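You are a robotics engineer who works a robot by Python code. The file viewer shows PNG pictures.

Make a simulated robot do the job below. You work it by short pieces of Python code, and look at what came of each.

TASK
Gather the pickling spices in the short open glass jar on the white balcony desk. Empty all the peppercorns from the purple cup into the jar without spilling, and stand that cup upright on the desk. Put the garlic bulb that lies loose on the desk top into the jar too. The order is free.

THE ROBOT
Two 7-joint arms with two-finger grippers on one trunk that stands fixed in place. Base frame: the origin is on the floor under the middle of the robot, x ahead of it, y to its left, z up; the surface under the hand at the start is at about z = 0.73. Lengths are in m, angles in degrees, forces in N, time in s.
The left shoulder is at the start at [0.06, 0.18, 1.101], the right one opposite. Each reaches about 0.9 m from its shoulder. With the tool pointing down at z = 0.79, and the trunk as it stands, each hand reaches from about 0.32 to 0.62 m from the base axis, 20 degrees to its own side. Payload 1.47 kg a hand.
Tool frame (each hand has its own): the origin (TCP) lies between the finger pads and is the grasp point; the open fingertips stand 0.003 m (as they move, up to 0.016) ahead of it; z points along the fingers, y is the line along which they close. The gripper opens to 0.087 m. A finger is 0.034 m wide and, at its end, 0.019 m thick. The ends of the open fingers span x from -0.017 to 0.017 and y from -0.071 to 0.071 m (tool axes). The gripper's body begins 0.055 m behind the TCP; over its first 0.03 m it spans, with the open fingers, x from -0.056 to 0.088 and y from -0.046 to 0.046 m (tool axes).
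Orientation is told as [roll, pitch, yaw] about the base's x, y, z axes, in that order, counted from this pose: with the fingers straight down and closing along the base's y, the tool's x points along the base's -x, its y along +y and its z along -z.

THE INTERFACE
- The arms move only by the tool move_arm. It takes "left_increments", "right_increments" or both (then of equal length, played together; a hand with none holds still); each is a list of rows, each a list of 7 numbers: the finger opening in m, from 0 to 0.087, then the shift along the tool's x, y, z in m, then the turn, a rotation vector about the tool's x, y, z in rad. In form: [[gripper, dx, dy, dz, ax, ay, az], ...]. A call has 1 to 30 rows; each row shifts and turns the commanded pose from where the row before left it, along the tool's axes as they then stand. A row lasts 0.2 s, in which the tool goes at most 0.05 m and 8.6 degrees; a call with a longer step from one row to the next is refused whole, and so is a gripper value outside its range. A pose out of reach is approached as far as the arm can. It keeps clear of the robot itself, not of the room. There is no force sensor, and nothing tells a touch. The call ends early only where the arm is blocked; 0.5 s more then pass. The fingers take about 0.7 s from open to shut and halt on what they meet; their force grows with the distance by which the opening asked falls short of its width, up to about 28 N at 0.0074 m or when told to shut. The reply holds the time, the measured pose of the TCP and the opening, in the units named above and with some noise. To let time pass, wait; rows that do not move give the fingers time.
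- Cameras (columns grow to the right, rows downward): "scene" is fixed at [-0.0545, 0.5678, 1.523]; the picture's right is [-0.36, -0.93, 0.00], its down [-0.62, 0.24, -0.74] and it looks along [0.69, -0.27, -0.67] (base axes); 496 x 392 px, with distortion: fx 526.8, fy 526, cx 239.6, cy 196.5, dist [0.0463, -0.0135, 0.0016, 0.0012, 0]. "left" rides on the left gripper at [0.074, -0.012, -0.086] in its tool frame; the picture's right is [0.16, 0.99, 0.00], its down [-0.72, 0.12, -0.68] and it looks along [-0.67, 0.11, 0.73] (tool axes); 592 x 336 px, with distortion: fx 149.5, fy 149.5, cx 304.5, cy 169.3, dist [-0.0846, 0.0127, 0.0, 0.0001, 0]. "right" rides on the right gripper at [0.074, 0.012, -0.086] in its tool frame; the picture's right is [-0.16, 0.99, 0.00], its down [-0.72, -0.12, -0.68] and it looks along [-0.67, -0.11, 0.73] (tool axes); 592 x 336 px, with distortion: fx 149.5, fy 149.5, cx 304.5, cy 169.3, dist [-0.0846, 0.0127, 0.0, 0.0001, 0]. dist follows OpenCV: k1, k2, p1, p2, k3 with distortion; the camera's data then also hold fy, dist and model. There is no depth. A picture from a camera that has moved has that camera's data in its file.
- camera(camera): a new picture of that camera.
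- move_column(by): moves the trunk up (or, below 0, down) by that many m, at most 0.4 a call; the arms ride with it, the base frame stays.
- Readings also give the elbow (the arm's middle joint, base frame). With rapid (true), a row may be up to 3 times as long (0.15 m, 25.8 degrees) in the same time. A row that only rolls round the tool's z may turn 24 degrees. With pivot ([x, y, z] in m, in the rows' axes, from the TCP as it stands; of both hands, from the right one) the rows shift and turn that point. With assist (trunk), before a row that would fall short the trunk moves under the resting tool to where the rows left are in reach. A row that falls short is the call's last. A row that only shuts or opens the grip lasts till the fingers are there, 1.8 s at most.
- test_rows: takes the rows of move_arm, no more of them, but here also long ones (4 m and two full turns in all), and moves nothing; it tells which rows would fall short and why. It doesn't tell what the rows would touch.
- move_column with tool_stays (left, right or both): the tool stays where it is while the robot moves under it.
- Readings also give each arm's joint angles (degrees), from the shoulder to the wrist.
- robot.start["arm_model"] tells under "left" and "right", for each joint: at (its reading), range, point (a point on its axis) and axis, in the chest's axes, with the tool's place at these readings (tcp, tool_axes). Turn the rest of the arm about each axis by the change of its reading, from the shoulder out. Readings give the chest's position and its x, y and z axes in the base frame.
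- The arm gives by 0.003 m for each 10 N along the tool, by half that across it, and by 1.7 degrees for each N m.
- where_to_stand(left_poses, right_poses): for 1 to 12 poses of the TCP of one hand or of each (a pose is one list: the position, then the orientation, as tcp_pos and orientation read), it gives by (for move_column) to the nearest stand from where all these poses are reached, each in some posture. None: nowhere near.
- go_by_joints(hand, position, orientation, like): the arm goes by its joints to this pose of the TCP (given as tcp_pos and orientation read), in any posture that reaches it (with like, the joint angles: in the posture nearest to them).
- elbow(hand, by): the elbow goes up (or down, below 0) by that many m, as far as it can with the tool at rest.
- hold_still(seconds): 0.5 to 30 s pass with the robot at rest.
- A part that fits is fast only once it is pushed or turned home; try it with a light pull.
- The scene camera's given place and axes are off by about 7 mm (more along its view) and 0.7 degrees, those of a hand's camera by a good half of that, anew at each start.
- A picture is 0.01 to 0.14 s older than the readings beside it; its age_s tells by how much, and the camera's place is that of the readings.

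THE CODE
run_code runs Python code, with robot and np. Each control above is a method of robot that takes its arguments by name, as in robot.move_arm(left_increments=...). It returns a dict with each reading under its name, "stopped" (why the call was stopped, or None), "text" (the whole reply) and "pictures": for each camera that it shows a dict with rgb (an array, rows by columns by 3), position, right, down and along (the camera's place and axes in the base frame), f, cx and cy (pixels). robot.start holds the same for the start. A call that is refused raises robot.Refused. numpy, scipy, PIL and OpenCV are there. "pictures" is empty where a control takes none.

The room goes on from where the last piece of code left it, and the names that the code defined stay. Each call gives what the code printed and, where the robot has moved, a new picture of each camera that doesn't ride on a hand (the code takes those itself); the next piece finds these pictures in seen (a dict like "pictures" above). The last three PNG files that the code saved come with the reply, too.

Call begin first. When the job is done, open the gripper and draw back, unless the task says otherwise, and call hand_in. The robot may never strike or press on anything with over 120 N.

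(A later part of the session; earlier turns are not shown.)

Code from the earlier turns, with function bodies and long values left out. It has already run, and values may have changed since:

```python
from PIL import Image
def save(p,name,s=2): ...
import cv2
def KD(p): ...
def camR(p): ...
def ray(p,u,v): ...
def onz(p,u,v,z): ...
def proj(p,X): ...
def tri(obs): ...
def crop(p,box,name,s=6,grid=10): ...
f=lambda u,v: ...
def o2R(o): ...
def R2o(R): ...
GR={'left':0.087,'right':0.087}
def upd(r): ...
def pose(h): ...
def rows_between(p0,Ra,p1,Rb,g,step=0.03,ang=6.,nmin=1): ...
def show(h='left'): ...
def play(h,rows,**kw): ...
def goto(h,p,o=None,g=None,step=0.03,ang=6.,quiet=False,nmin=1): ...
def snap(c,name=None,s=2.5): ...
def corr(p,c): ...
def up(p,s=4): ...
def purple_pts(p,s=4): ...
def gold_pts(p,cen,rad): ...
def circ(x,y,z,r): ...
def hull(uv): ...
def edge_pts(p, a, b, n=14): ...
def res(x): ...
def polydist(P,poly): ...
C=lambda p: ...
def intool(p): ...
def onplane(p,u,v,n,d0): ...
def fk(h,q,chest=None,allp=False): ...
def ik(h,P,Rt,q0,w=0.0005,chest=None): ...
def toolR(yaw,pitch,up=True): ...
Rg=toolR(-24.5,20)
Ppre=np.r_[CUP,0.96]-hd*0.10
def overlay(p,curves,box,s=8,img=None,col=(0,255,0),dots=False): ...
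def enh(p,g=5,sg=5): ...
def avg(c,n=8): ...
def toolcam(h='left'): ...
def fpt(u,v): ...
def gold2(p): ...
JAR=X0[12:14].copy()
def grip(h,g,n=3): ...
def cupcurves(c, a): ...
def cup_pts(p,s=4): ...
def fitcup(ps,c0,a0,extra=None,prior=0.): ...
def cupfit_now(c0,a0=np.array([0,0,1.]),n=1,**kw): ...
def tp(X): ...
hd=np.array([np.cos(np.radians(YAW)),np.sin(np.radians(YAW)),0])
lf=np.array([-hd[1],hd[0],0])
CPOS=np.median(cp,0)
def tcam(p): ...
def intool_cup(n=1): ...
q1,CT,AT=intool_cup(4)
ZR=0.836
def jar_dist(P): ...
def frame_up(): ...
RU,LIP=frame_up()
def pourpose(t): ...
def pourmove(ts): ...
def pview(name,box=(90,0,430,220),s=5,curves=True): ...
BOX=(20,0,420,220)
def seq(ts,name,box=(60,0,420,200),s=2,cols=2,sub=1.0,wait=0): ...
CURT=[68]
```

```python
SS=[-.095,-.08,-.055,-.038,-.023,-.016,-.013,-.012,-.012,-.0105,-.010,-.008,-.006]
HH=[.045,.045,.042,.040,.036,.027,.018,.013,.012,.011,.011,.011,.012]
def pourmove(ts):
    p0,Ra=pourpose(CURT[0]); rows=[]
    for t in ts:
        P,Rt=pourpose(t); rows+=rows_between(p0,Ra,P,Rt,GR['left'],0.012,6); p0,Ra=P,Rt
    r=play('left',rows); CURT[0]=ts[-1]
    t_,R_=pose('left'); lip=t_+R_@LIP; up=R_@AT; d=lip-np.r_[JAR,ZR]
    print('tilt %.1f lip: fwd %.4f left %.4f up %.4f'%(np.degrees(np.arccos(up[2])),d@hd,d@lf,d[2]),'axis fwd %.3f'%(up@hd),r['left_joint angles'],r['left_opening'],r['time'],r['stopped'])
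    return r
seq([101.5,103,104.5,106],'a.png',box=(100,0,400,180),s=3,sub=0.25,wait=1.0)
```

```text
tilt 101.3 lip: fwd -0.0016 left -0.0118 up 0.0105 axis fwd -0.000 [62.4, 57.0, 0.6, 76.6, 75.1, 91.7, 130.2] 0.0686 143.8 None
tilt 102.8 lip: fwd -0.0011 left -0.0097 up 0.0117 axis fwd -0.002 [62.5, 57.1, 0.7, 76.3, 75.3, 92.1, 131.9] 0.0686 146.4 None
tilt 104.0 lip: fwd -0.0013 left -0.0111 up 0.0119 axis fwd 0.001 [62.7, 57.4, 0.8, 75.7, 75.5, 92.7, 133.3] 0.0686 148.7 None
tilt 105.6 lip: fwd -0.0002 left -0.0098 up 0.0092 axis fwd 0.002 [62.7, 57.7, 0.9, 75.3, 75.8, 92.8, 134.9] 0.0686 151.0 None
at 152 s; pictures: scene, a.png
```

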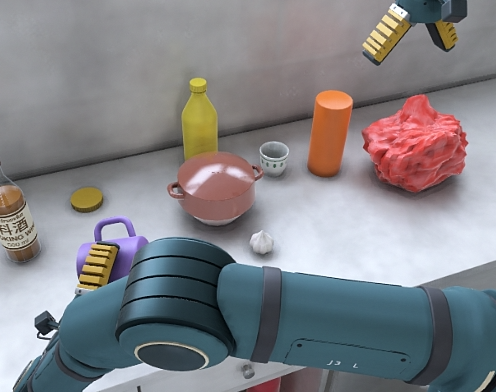

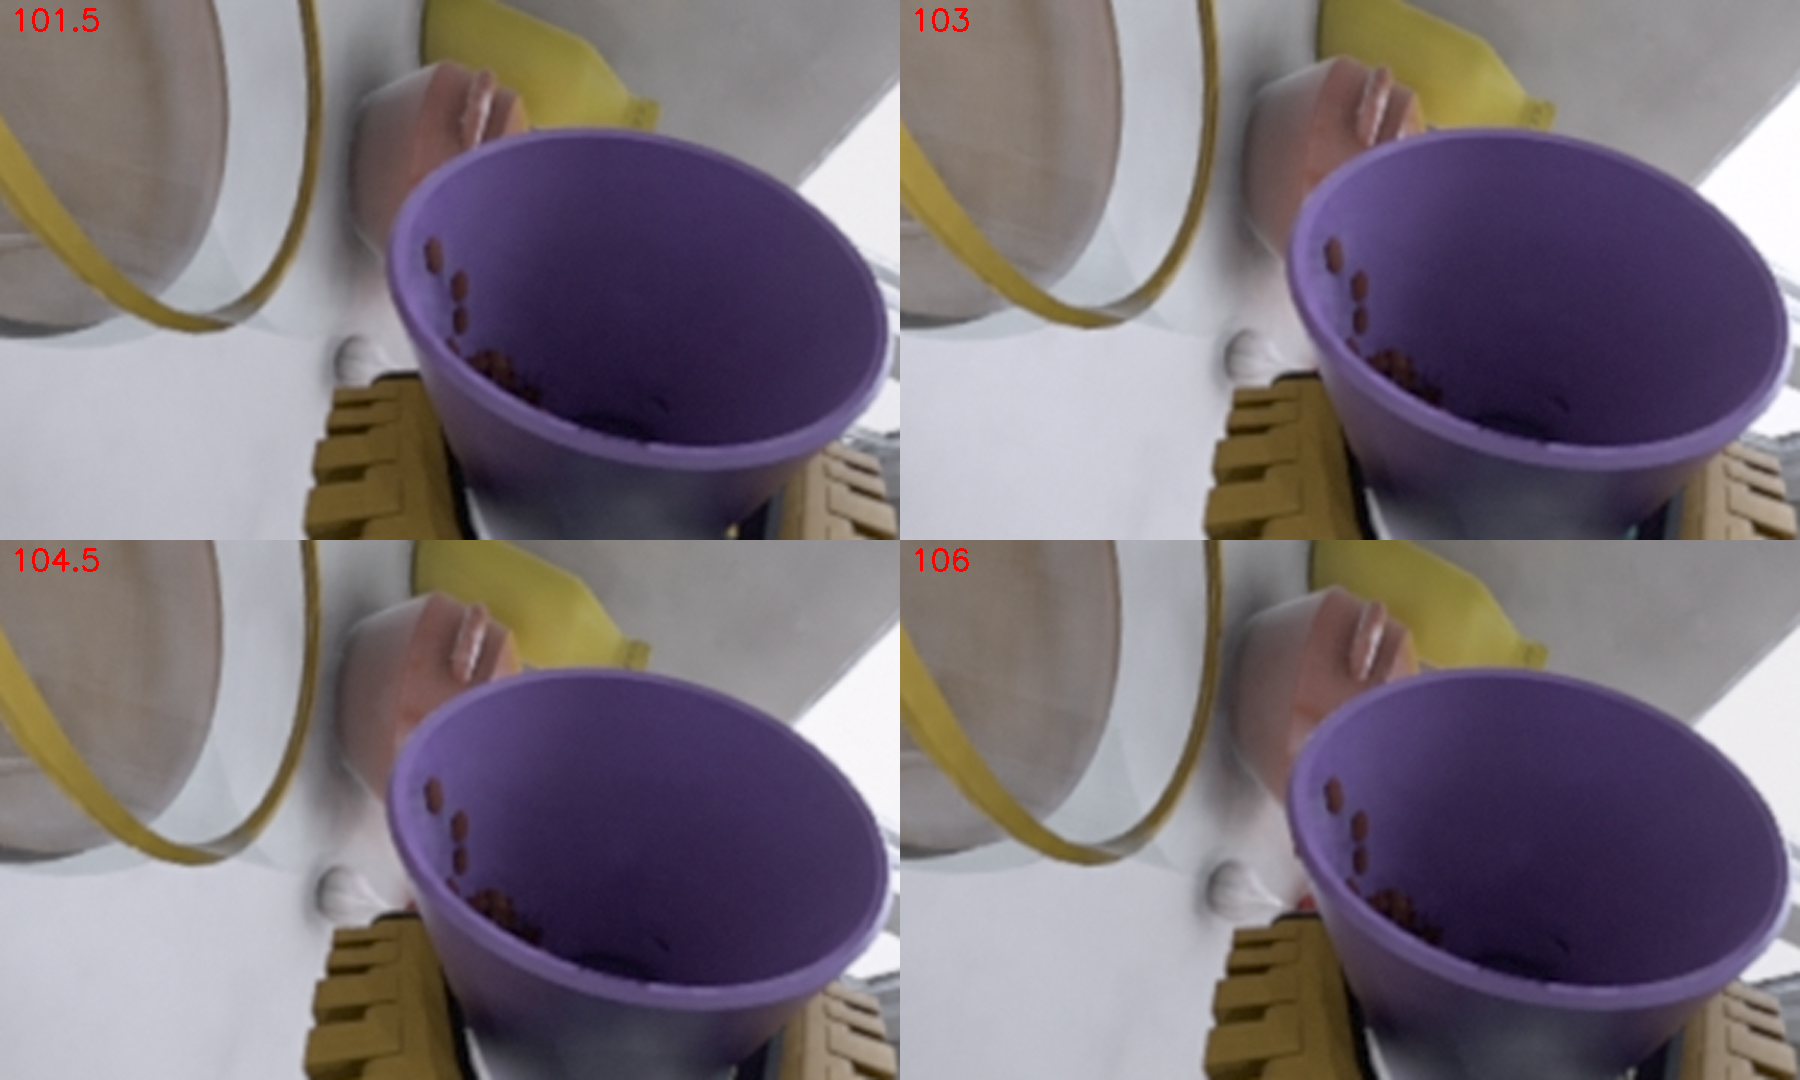

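```python
seq([107.5,109,110.5,112],'a.png',box=(100,0,400,180),s=3,sub=0.25,wait=1.0)
```

```text
tilt 107.0 lip: fwd -0.0018 left -0.0094 up 0.0104 axis fwd 0.000 [63.0, 58.1, 1.2, 74.8, 76.1, 93.5, 136.3] 0.0686 153.4 None
tilt 108.6 lip: fwd -0.0016 left -0.0106 up 0.0093 axis fwd 0.001 [63.1, 58.1, 1.3, 74.6, 76.4, 93.7, 138.0] 0.0686 155.7 None
tilt 110.0 lip: fwd -0.0019 left -0.0103 up 0.0098 axis fwd 0.001 [63.1, 58.3, 1.4, 74.2, 76.7, 94.0, 139.7] 0.0686 158.1 None
tilt 111.6 lip: fwd -0.0017 left -0.0090 up 0.0091 axis fwd -0.002 [63.2, 58.6, 1.5, 73.6, 77.0, 94.3, 141.4] 0.0686 160.6 None
at 162 s; pictures: scene, a.png
```

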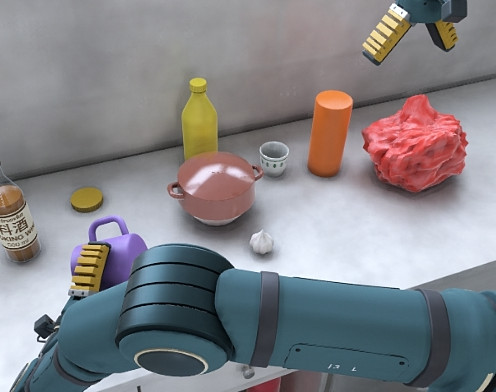

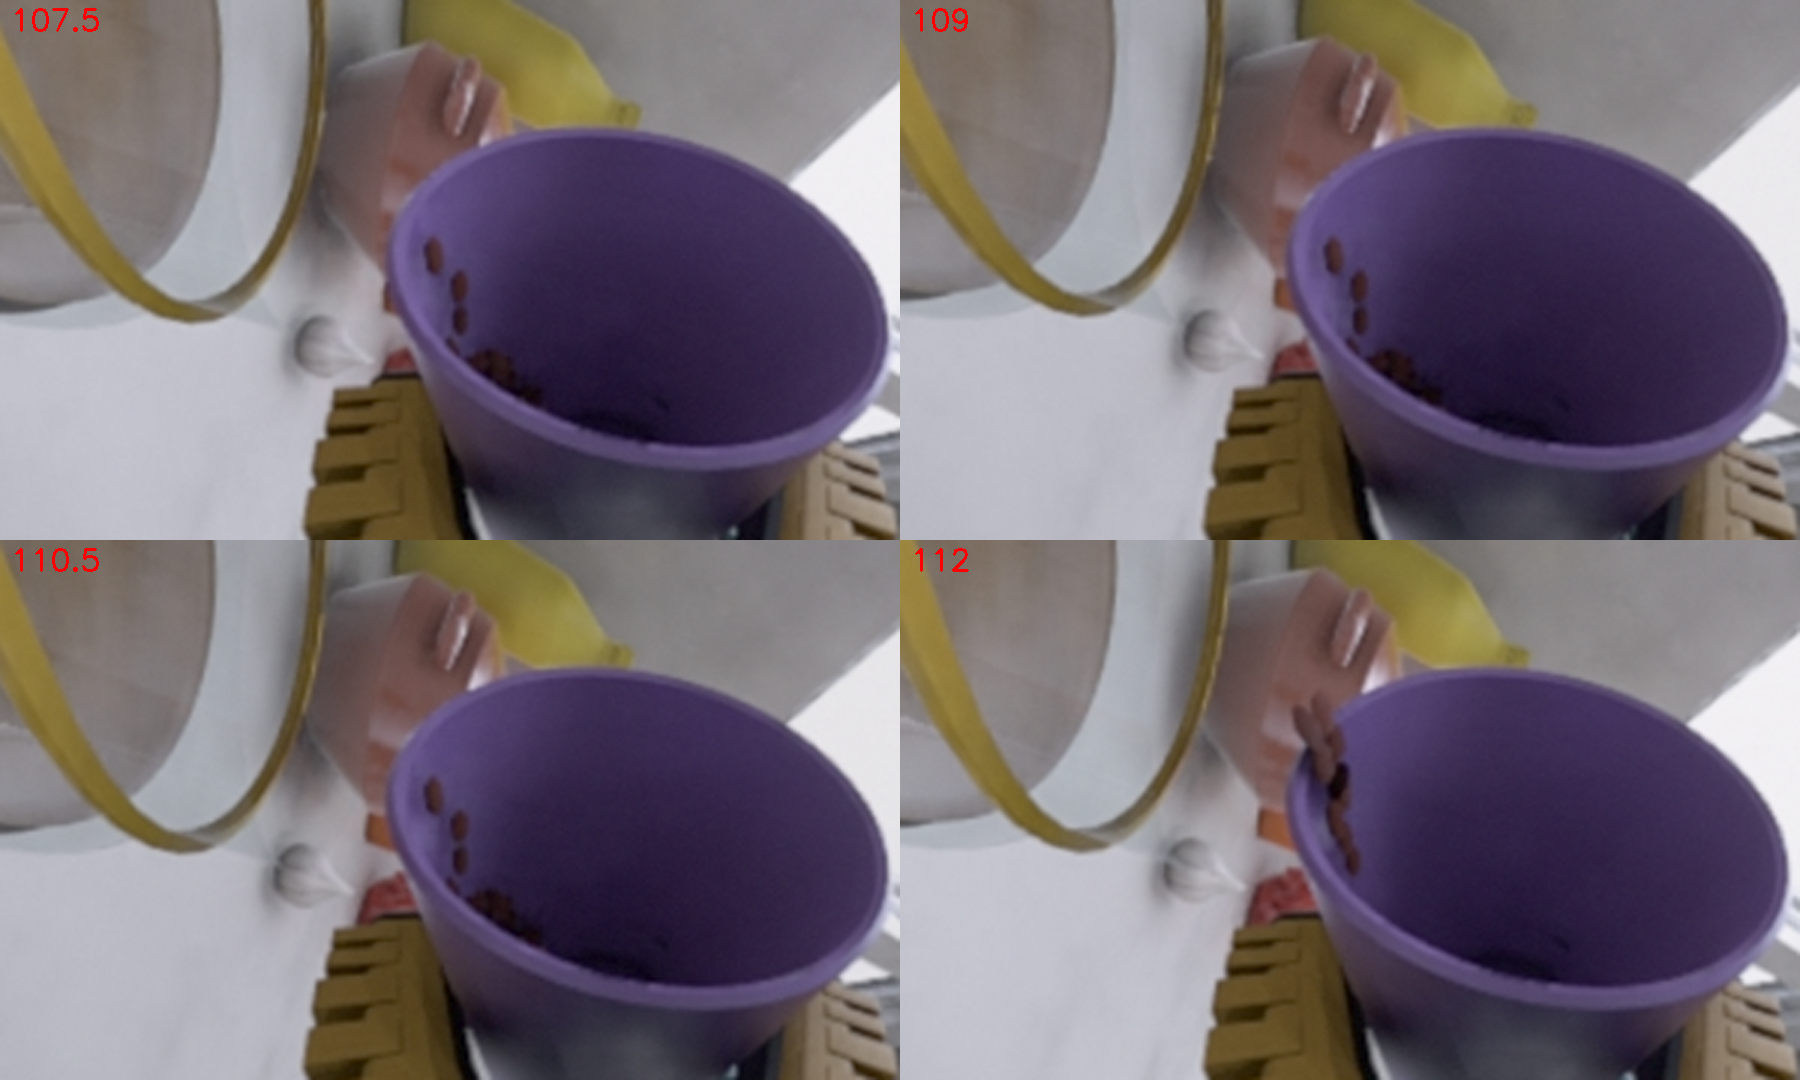

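```python
upd(robot.hold_still(seconds=1.5))
q=snap('left','full.png',3)
seq([113.5,115,117,119],'a.png',box=(100,0,400,180),s=3,sub=0.25,wait=1.0)
```

```text
tilt 113.2 lip: fwd -0.0012 left -0.0103 up 0.0090 axis fwd 0.003 [63.4, 59.1, 1.8, 73.1, 77.4, 94.9, 142.9] 0.0686 165.9 None
tilt 114.7 lip: fwd -0.0025 left -0.0101 up 0.0102 axis fwd 0.002 [63.6, 59.1, 1.9, 73.0, 77.7, 95.1, 144.5] 0.0686 168.5 None
tilt 116.2 lip: fwd -0.0016 left -0.0098 up 0.0098 axis fwd 0.003 [63.7, 59.5, 2.0, 72.2, 78.0, 95.4, 146.4] 0.0686 171.1 None
tilt 118.3 lip: fwd -0.0031 left -0.0082 up 0.0086 axis fwd -0.000 [63.8, 59.8, 2.2, 71.8, 78.5, 95.6, 148.5] 0.0686 174.0 None
at 175 s; pictures: scene, full.png, a.png
```

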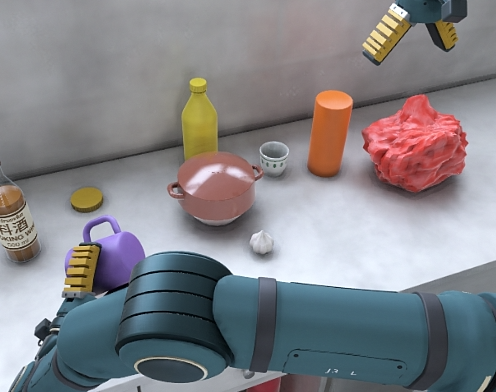

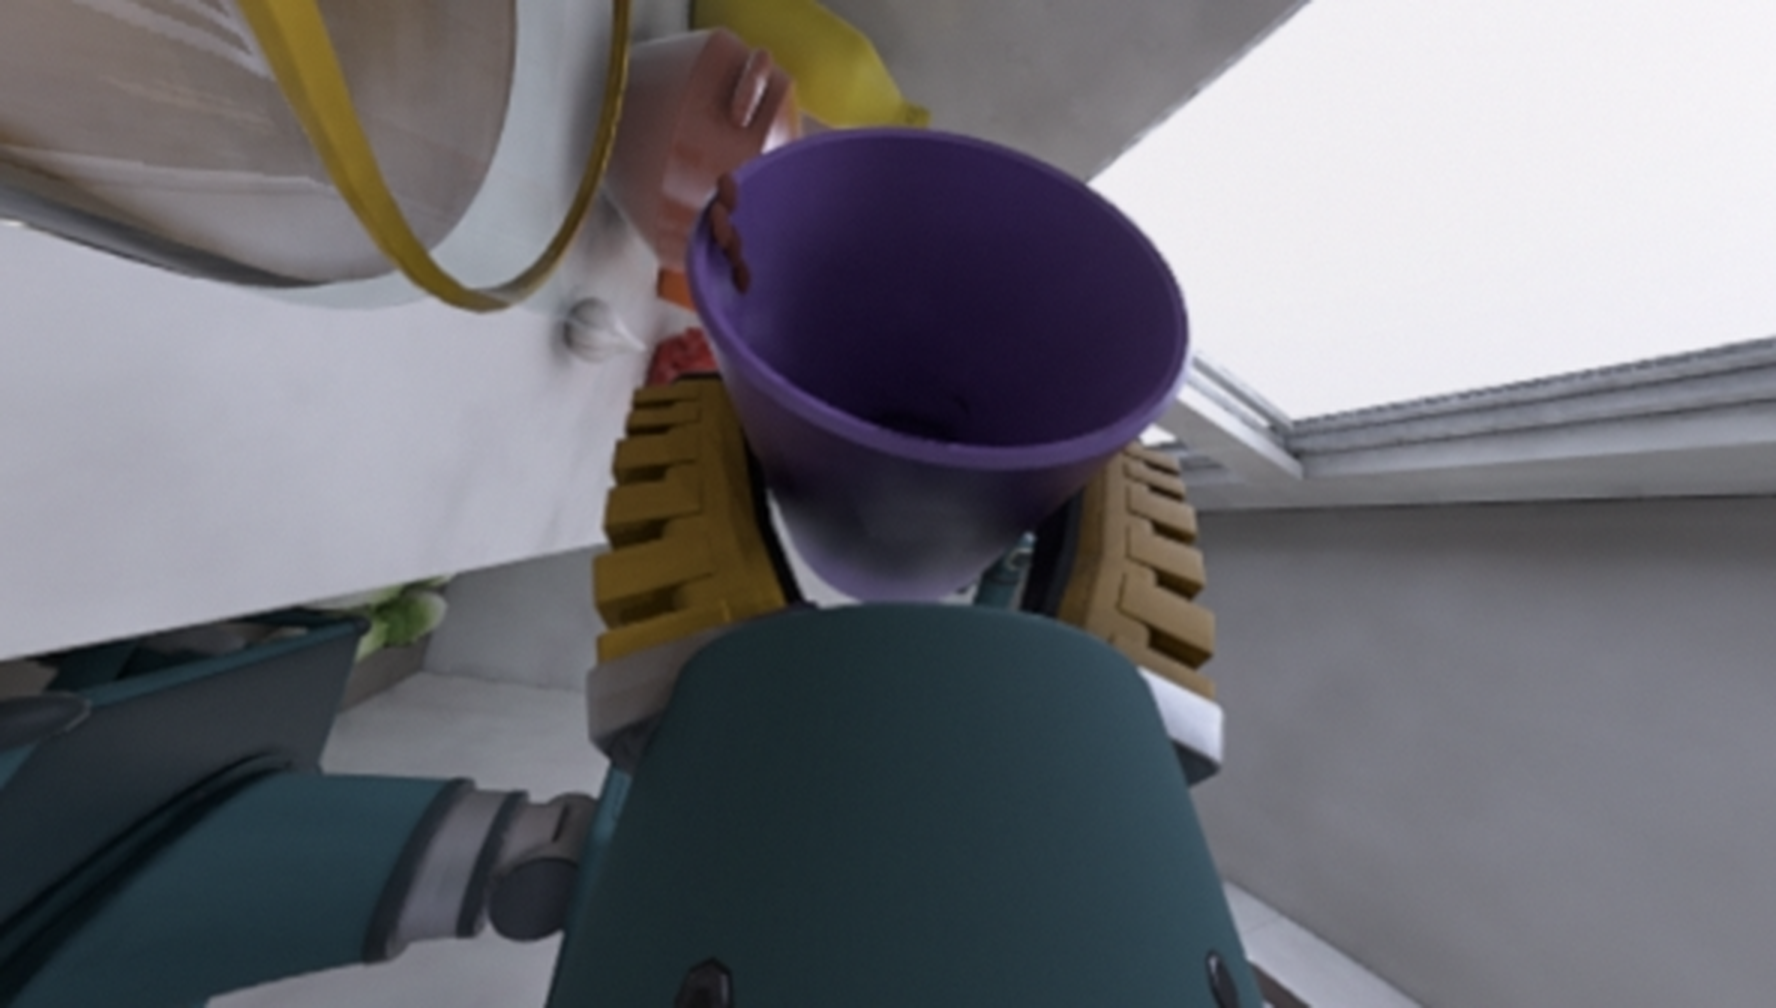

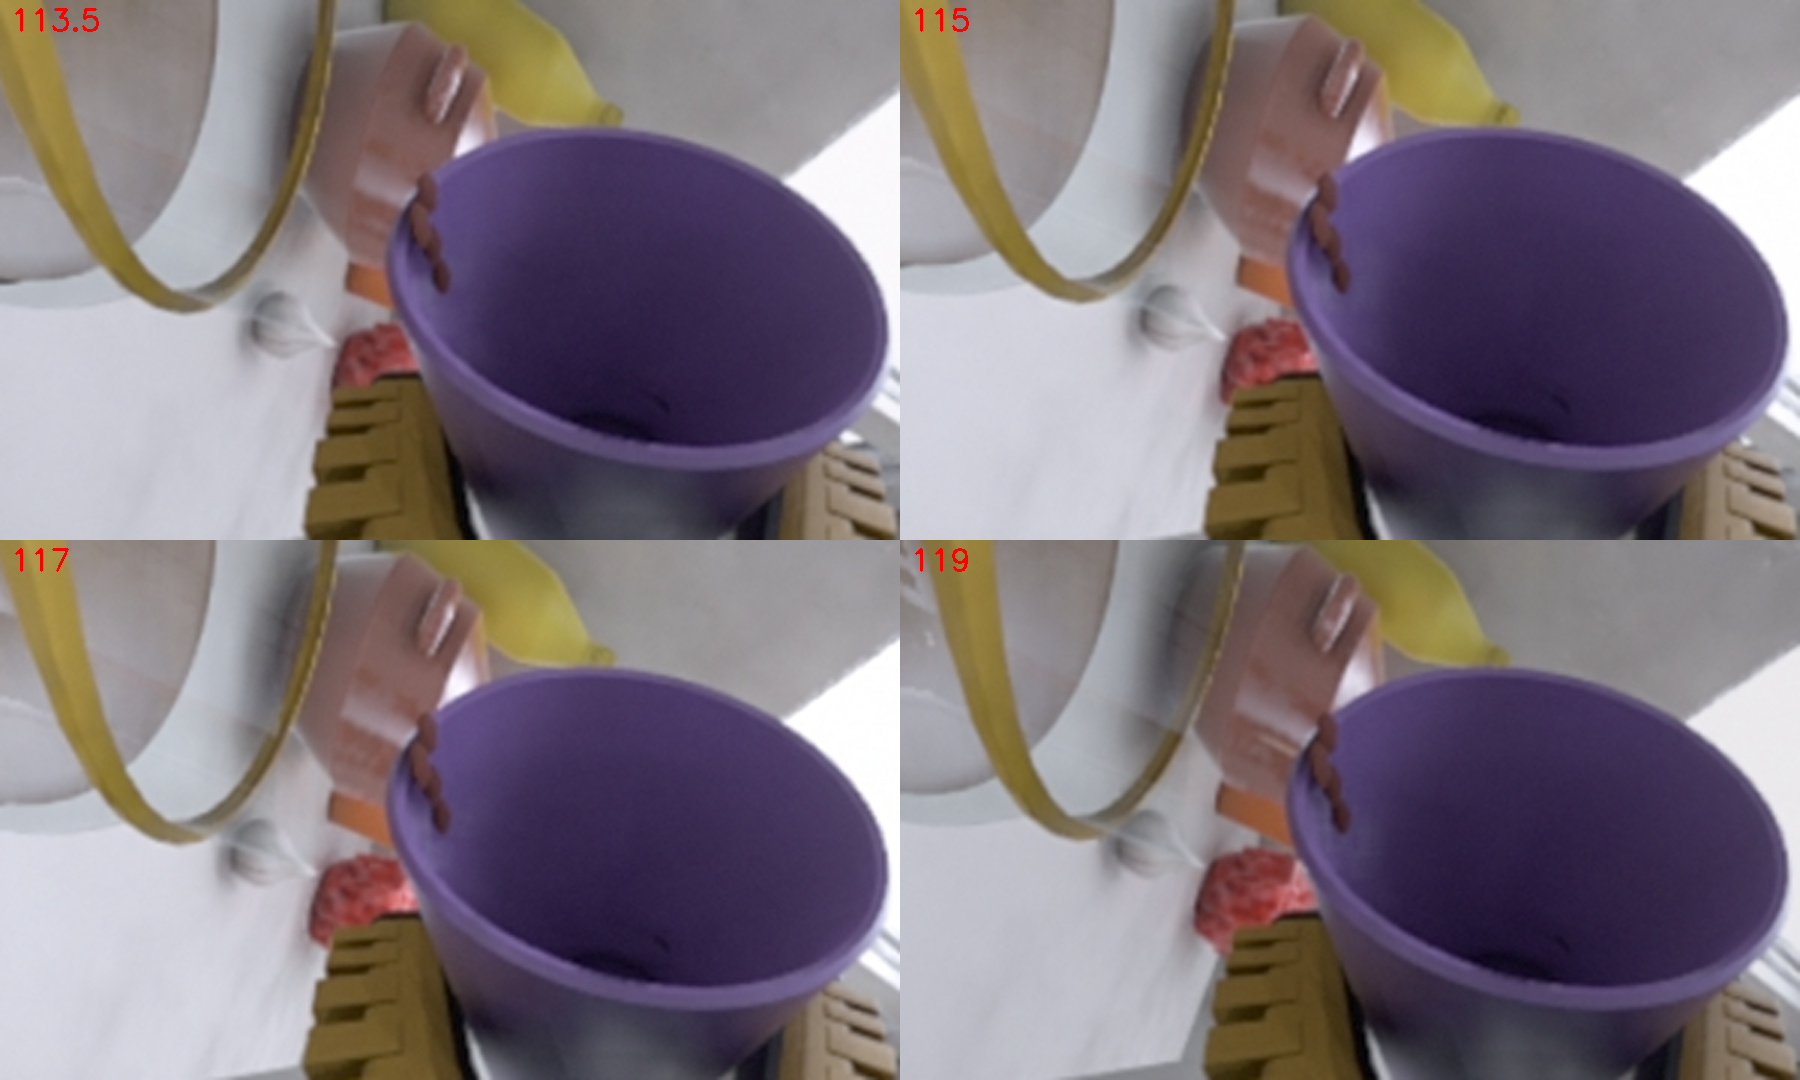

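```python
seq([122,125,128,132],'a.png',box=(100,0,400,180),s=3,sub=0.4,wait=1.5)
```

```text
tilt 121.4 lip: fwd -0.0031 left -0.0087 up 0.0092 axis fwd 0.002 [64.0, 60.2, 2.6, 71.1, 79.2, 96.2, 151.9] 0.0686 176.9 None
tilt 124.3 lip: fwd -0.0021 left -0.0072 up 0.0089 axis fwd 0.004 [64.2, 60.9, 2.9, 69.9, 79.9, 96.7, 155.2] 0.0686 180.4 None
tilt 127.4 lip: fwd -0.0020 left -0.0081 up 0.0094 axis fwd 0.003 [64.4, 61.2, 3.2, 69.3, 80.6, 96.8, 158.6] 0.0686 183.8 None
tilt 131.2 lip: fwd -0.0019 left -0.0063 up 0.0087 axis fwd 0.004 [64.7, 61.8, 3.6, 68.4, 81.4, 97.2, 162.7] 0.0686 187.4 None
at 189 s; pictures: scene, a.png
```

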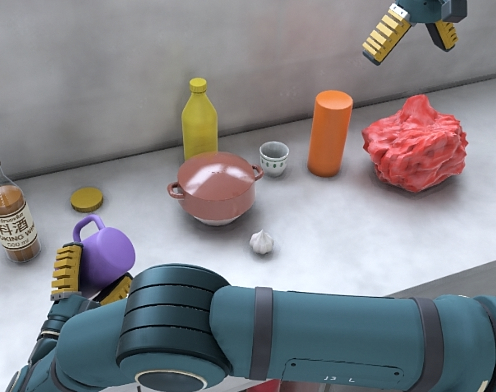

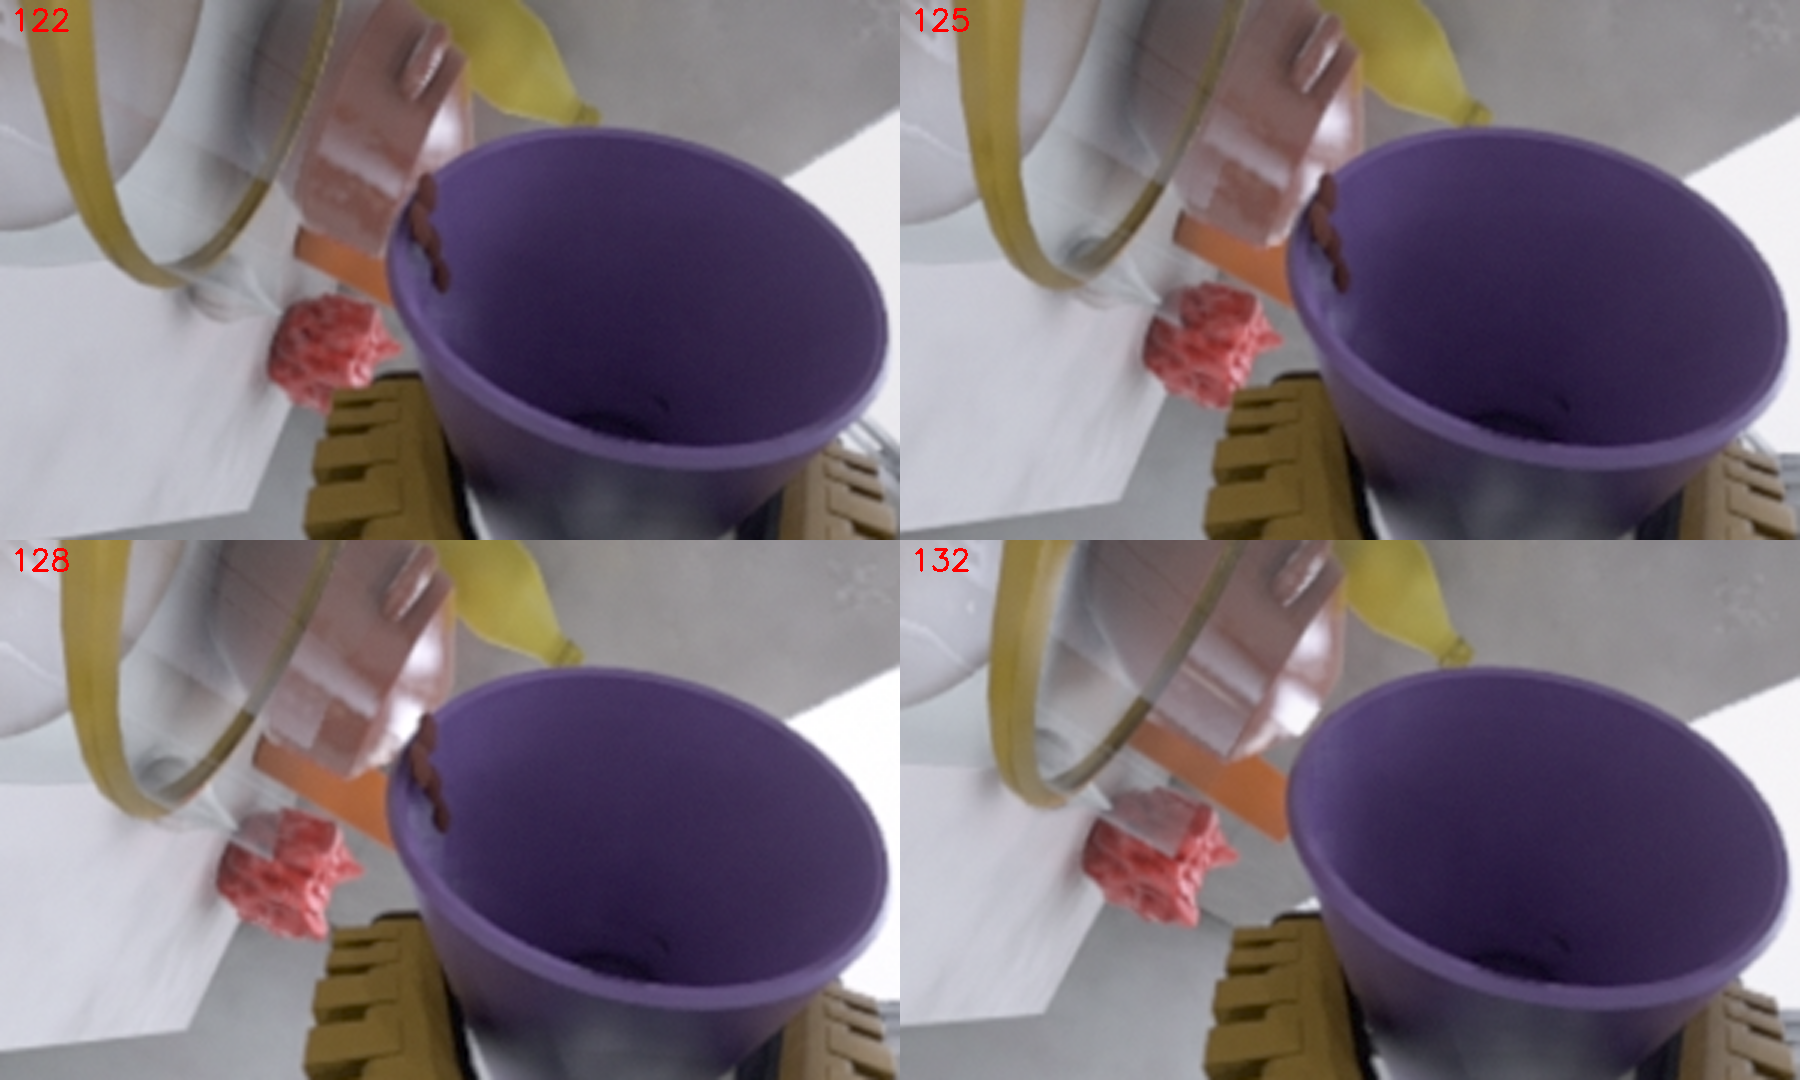

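```python
seq([137],'a.png',box=(100,0,400,180),s=4,cols=1,sub=0.7,wait=2)
intool_cup()
OFF=np.zeros(3)
t_,R_=pose('left'); play('left',[[GR['left'],*map(float,R_.T@[0,0,0.002]),0,0,0]]*3)
pourmove(np.linspace(137,80,20)[1:])
pourmove(np.linspace(80,0,24)[1:])
q,ct,at=intool_cup(); save(q,'full.png',3)
```

```text
tilt 136.6 lip: fwd -0.0041 left -0.0071 up 0.0093 axis fwd 0.005 [65.1, 62.6, 4.3, 67.0, 82.8, 97.5, 168.5] 0.0686 190.8 None
cup in tool [ 0.0532 -0.0001 -0.004 ] [ 0.9369  0.0036 -0.3495] 0.33 open 0.0686
tilt 79.4 lip: fwd -0.0032 left -0.0119 up 0.0215 axis fwd -0.000 [61.4, 53.4, -0.7, 82.7, 72.6, 85.2, 107.2] 0.0686 198.0 None
tilt 0.6 lip: fwd -0.0037 left -0.0950 up 0.0460 axis fwd -0.007 [63.0, 46.9, 3.6, 111.1, 95.5, 57.2, 2.3] 0.0686 203.1 None
cup in tool [ 0.0541 -0.0006 -0.0061] [ 0.9357 -0.0043 -0.3527] 0.25 open 0.0686
at 203 s; pictures: scene, a.png, full.png
```

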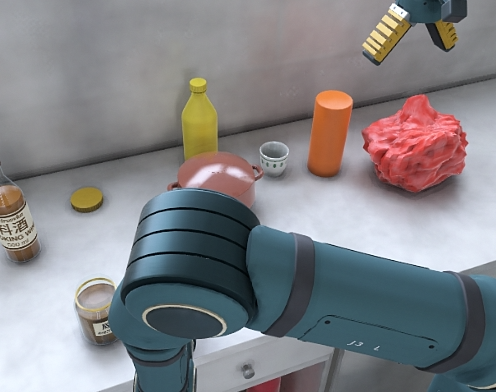

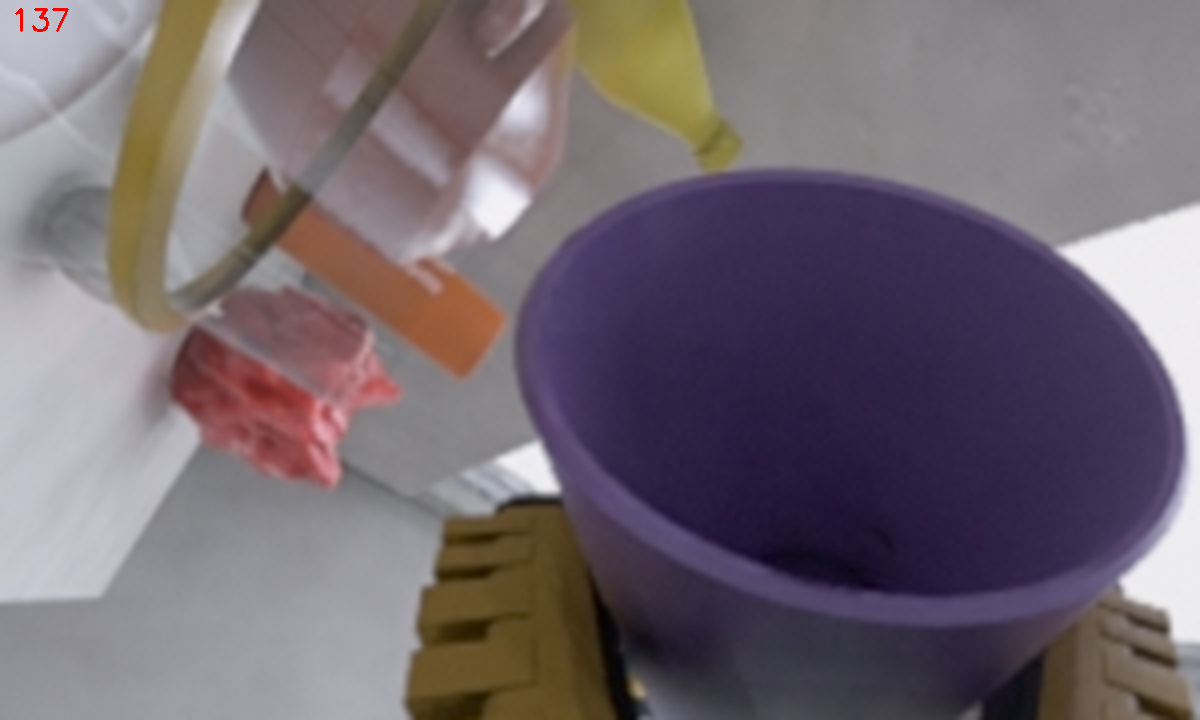

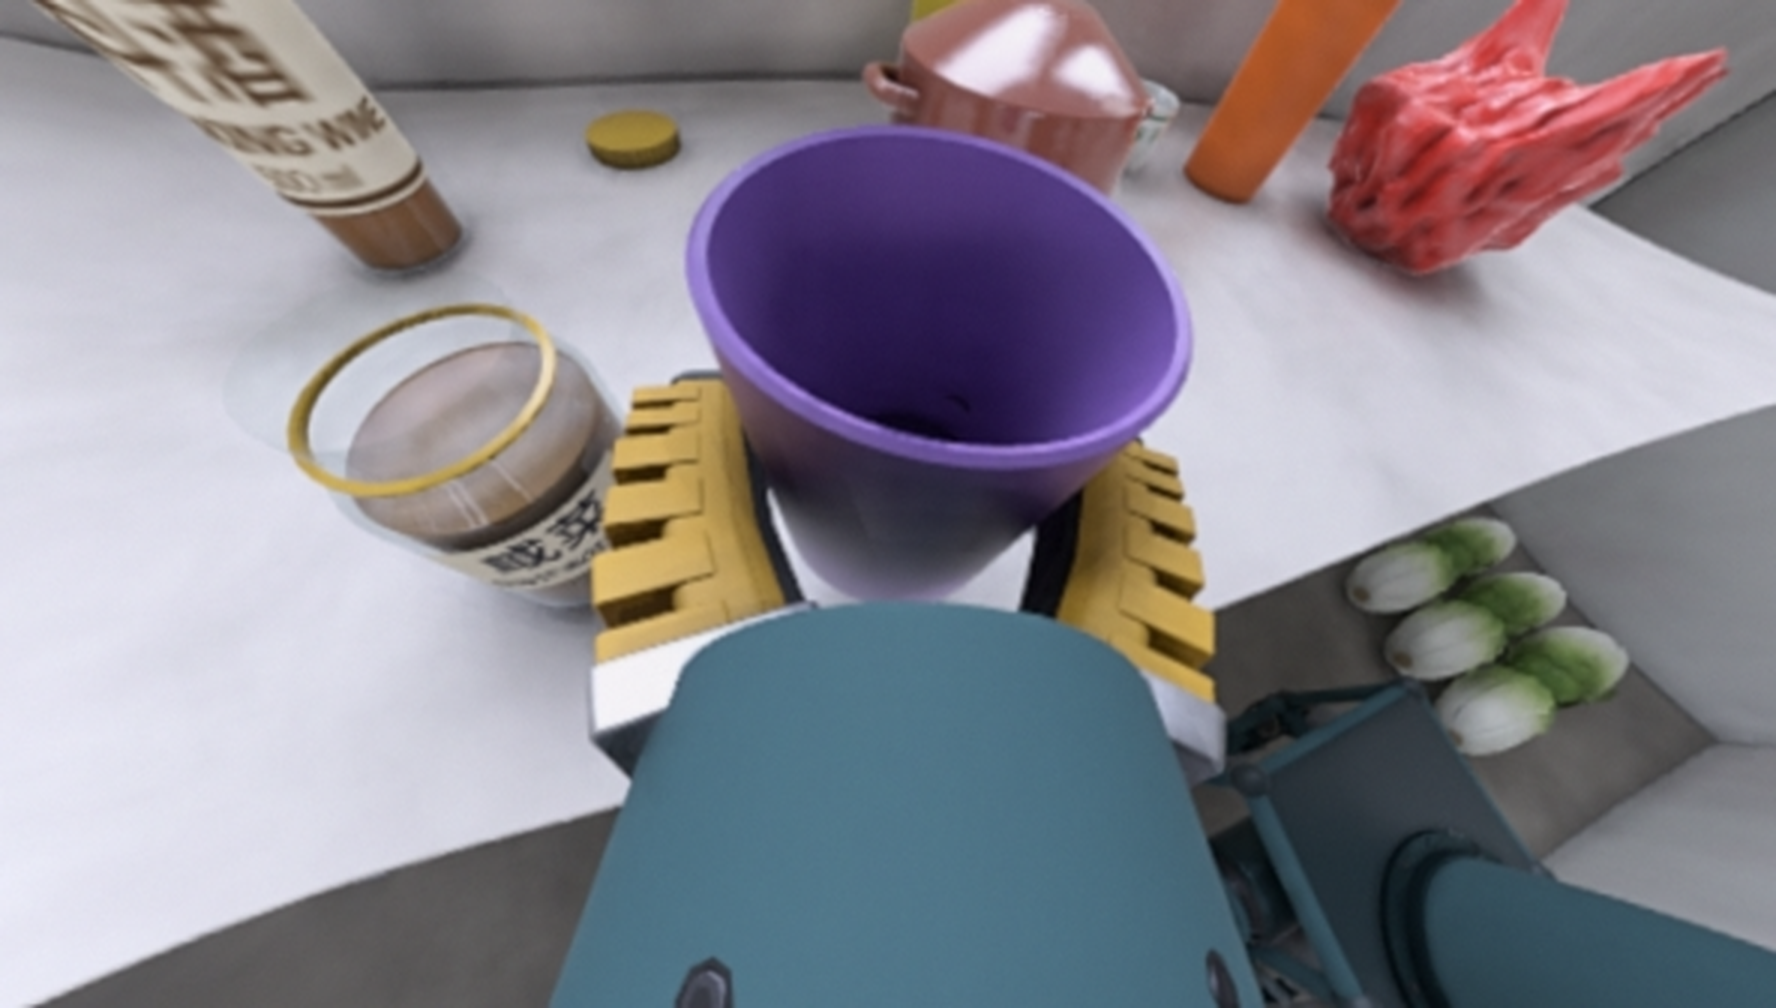

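```python
CUP=np.array([0.4925,0.4435])
Pd=np.r_[CUP,0.826]-RU@CT; print(Pd)
goto('left',Pd+[0,0,0.045],RU,step=0.01)
goto('left',Pd+[0,0,0.008],RU,step=0.008)
t,Rt=pose('left'); dz=0.7727-t[2]
play('left',[[GR['left'],*map(float,Rt.T@[0,0,dz/5]),0,0,0]]*5); show()
intool_cup()
grip('left',0.074,2); grip('left',0.087,2)
q,c,a=cupfit_now(np.r_[CUP,0.826])
t,Rt=pose('left')
goto('left',t-hd*0.07+[0,0,0.025],step=0.012)
goto('left',t-hd*0.09+[0,0,0.12],step=0.025)
q,c,a=cupfit_now(np.r_[CUP,0.826]); save(q,'full.png',3)
```

```text
[0.4801 0.4477 0.7734]
left [0.4808, 0.4468, 0.8205] [-0.9, 69.3, 159.1] open 0.0686 q [60.4, 49.0, 4.8, 109.4, 98.5, 54.6, 1.9] elb [0.2083, 0.4927, 1.209] t 204.2 stopped None chest [0.0305, 0.0003, 1.0996]
left [0.4807, 0.4507, 0.7816] [-1.0, 69.2, 159.0] open 0.0686 q [61.0, 55.0, 4.3, 104.8, 98.1, 55.4, 0.4] elb [0.2178, 0.501, 1.1736] t 205.7 stopped None chest [0.0306, 0.0002, 1.0996]
left [0.4804, 0.449, 0.7717] [-1.0, 69.6, 158.7] open 0.0678 q [61.3, 56.3, 4.2, 103.8, 97.6, 56.0, 0.2] elb [0.2172, 0.5057, 1.1653] t 207.1 stopped None chest [0.0303, 0.0, 1.0997]
cup in tool [ 0.0544 -0.0008 -0.0057] [ 0.935  -0.01   -0.3545] 0.2 open 0.0678
asked 0.074 -> 0.0752 [0.4795, 0.4494, 0.77] [-1.1, 69.5, 158.6]
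asked 0.087 -> 0.0869 [0.4795, 0.4494, 0.77] [-1.1, 69.5, 158.6]
cup [0.4932 0.4445 0.825 ] [-0.0065  0.0062  1.    ] 0.21 in tool [ 0.0566 -0.0005 -0.0056] [ 0.9337 -0.0102 -0.3578]
left [0.4165, 0.4714, 0.7961] [-1.1, 69.5, 158.7] open 0.0869 q [66.6, 50.8, 1.0, 109.3, 91.6, 60.8, 0.9] elb [0.1828, 0.5132, 1.1911] t 211.2 stopped None chest [0.0305, 0.0001, 1.0996]
left [0.3913, 0.4813, 0.8905] [-1.1, 69.6, 158.7] open 0.0869 q [67.2, 35.5, -0.3, 118.5, 87.4, 62.3, 7.9] elb [0.1558, 0.4824, 1.2828] t 212.4 stopped None chest [0.0306, 0.0002, 1.0996]
cup [0.492  0.4448 0.8266] [ 0.0135 -0.0018  0.9999] 0.14 in tool [-0.0226 -0.0002  0.1227] [ 0.9418 -0.0097 -0.3361]
at 212 s; pictures: scene, full.png
```

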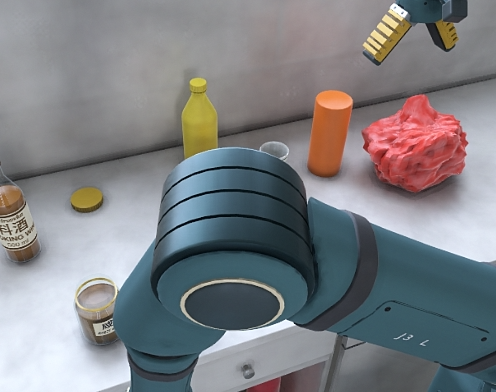

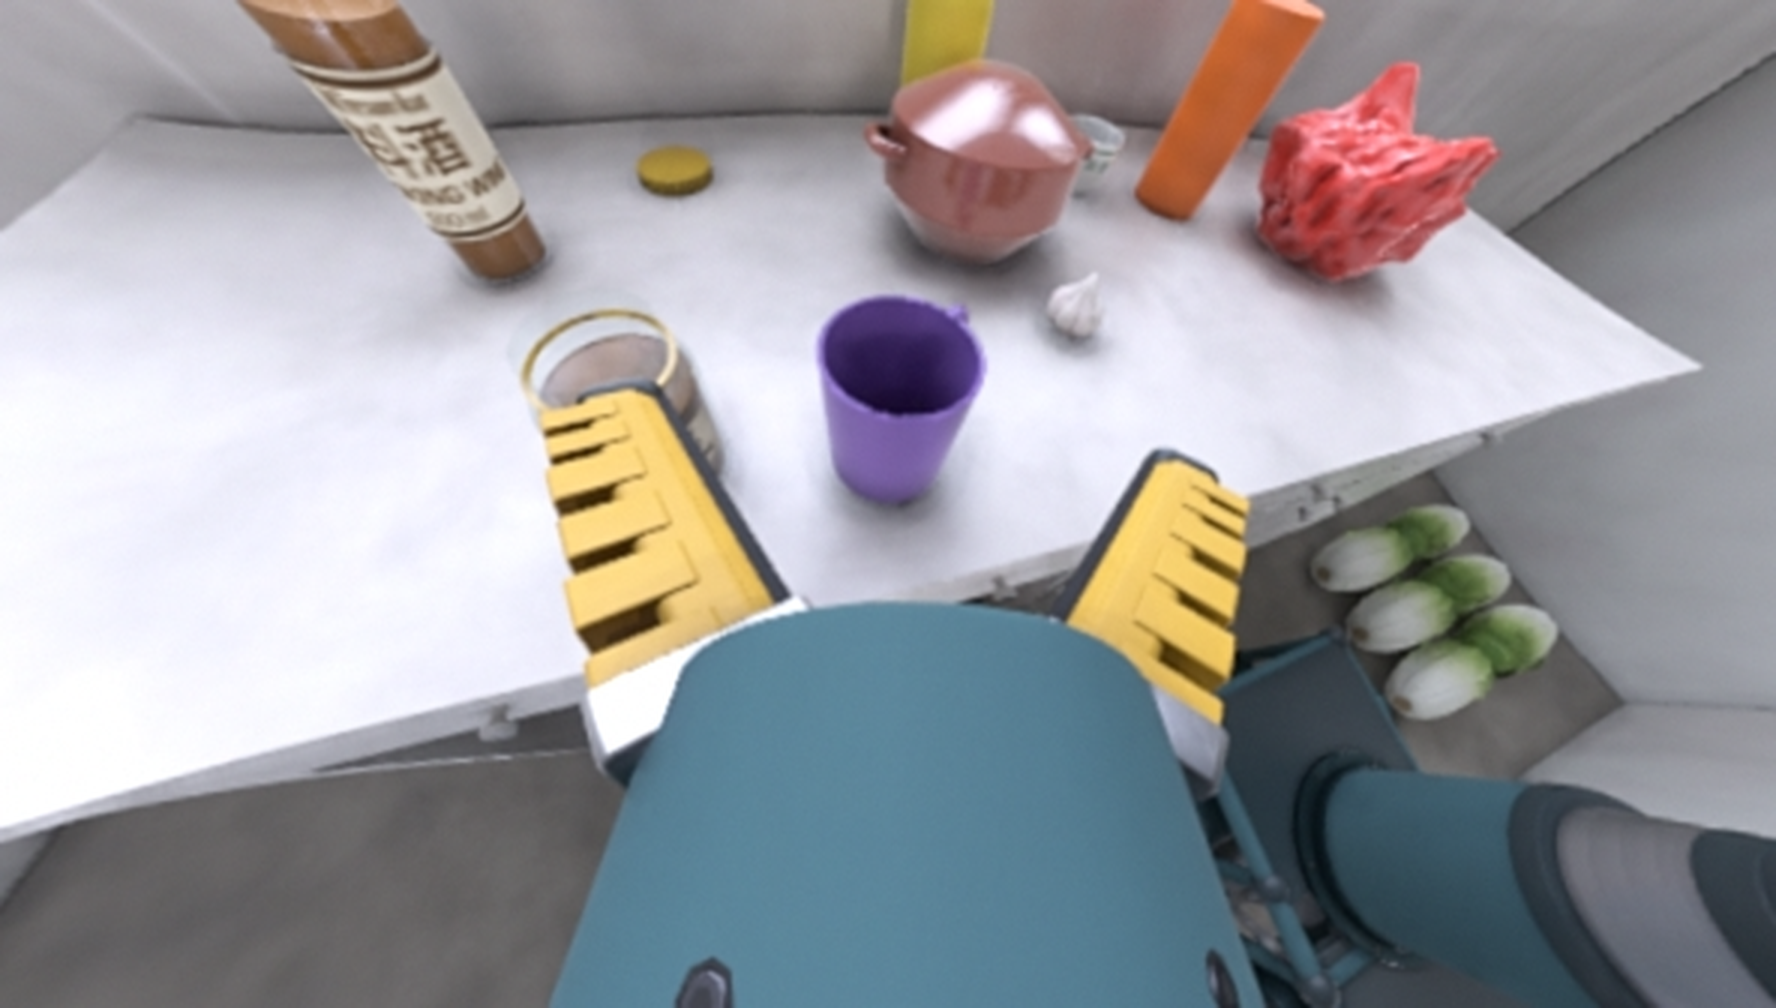

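```python
goto('left',Ppre,Rg,g=0.087)
r=upd(robot.go_by_joints(hand='left',position=[0.42,0.50,1.0],orientation=[0,0,0],like=[29.8,17.3,-8.4,104.0,-18.4,48.1,-26.7])); show()
def gam(p,g=0.6): return 255*(np.asarray(p['rgb']).astype(float)/255)**g
Rv=o2R([0,20,0])
goto('left',np.r_[CUP,0.975]-Rv@CPOS+[-0.005,0,0],Rv)
upd(robot.hold_still(seconds=0.5)); c1=avg('left',4)
Image.fromarray(overlay(c1,[],(200,0,400,160),6,gam(c1))).save('a.png')
goto('left',np.r_[JAR,0.98]-Rv@CPOS+[-0.005,0,0],Rv)
upd(robot.hold_still(seconds=0.5)); j1=avg('left',4)
Image.fromarray(overlay(j1,[],(200,0,400,160),6,gam(j1,.8))).save('b.png'); save(j1,'full.png',3)
```

```text
left [0.4025, 0.483, 0.9586] [0.3, 70.0, 155.6] open 0.0869 q [64.6, 26.4, -0.6, 117.7, 79.8, 63.7, 20.0] elb [0.1468, 0.4535, 1.3319] t 213.5 stopped None chest [0.0305, 0.0002, 1.0996]
left [0.4197, 0.5001, 1.0002] [0.0, -0.3, 0.1] open 0.0869 q [31.8, 17.1, -6.1, 104.0, -18.8, 48.0, -26.3] elb [0.1763, 0.3694, 1.3903] t 216.5 stopped None chest [0.0304, 0.0002, 1.0994]
left [0.5283, 0.4543, 0.8697] [0.3, 20.2, 0.2] open 0.0869 q [21.2, 50.3, -10.3, 74.8, -20.6, 66.2, -14.6] elb [0.3413, 0.3577, 1.253] t 218.2 stopped None chest [0.0302, 0.0001, 1.0995]
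left [0.549, 0.5939, 0.8736] [-0.6, 20.1, -0.6] open 0.0869 q [33.8, 67.5, -9.4, 30.2, -18.7, 87.7, -33.0] elb [0.3505, 0.4027, 1.1313] t 220.2 stopped None chest [0.0305, 0.0001, 1.0995]
at 221 s; pictures: scene, a.png, b.png, full.png
```

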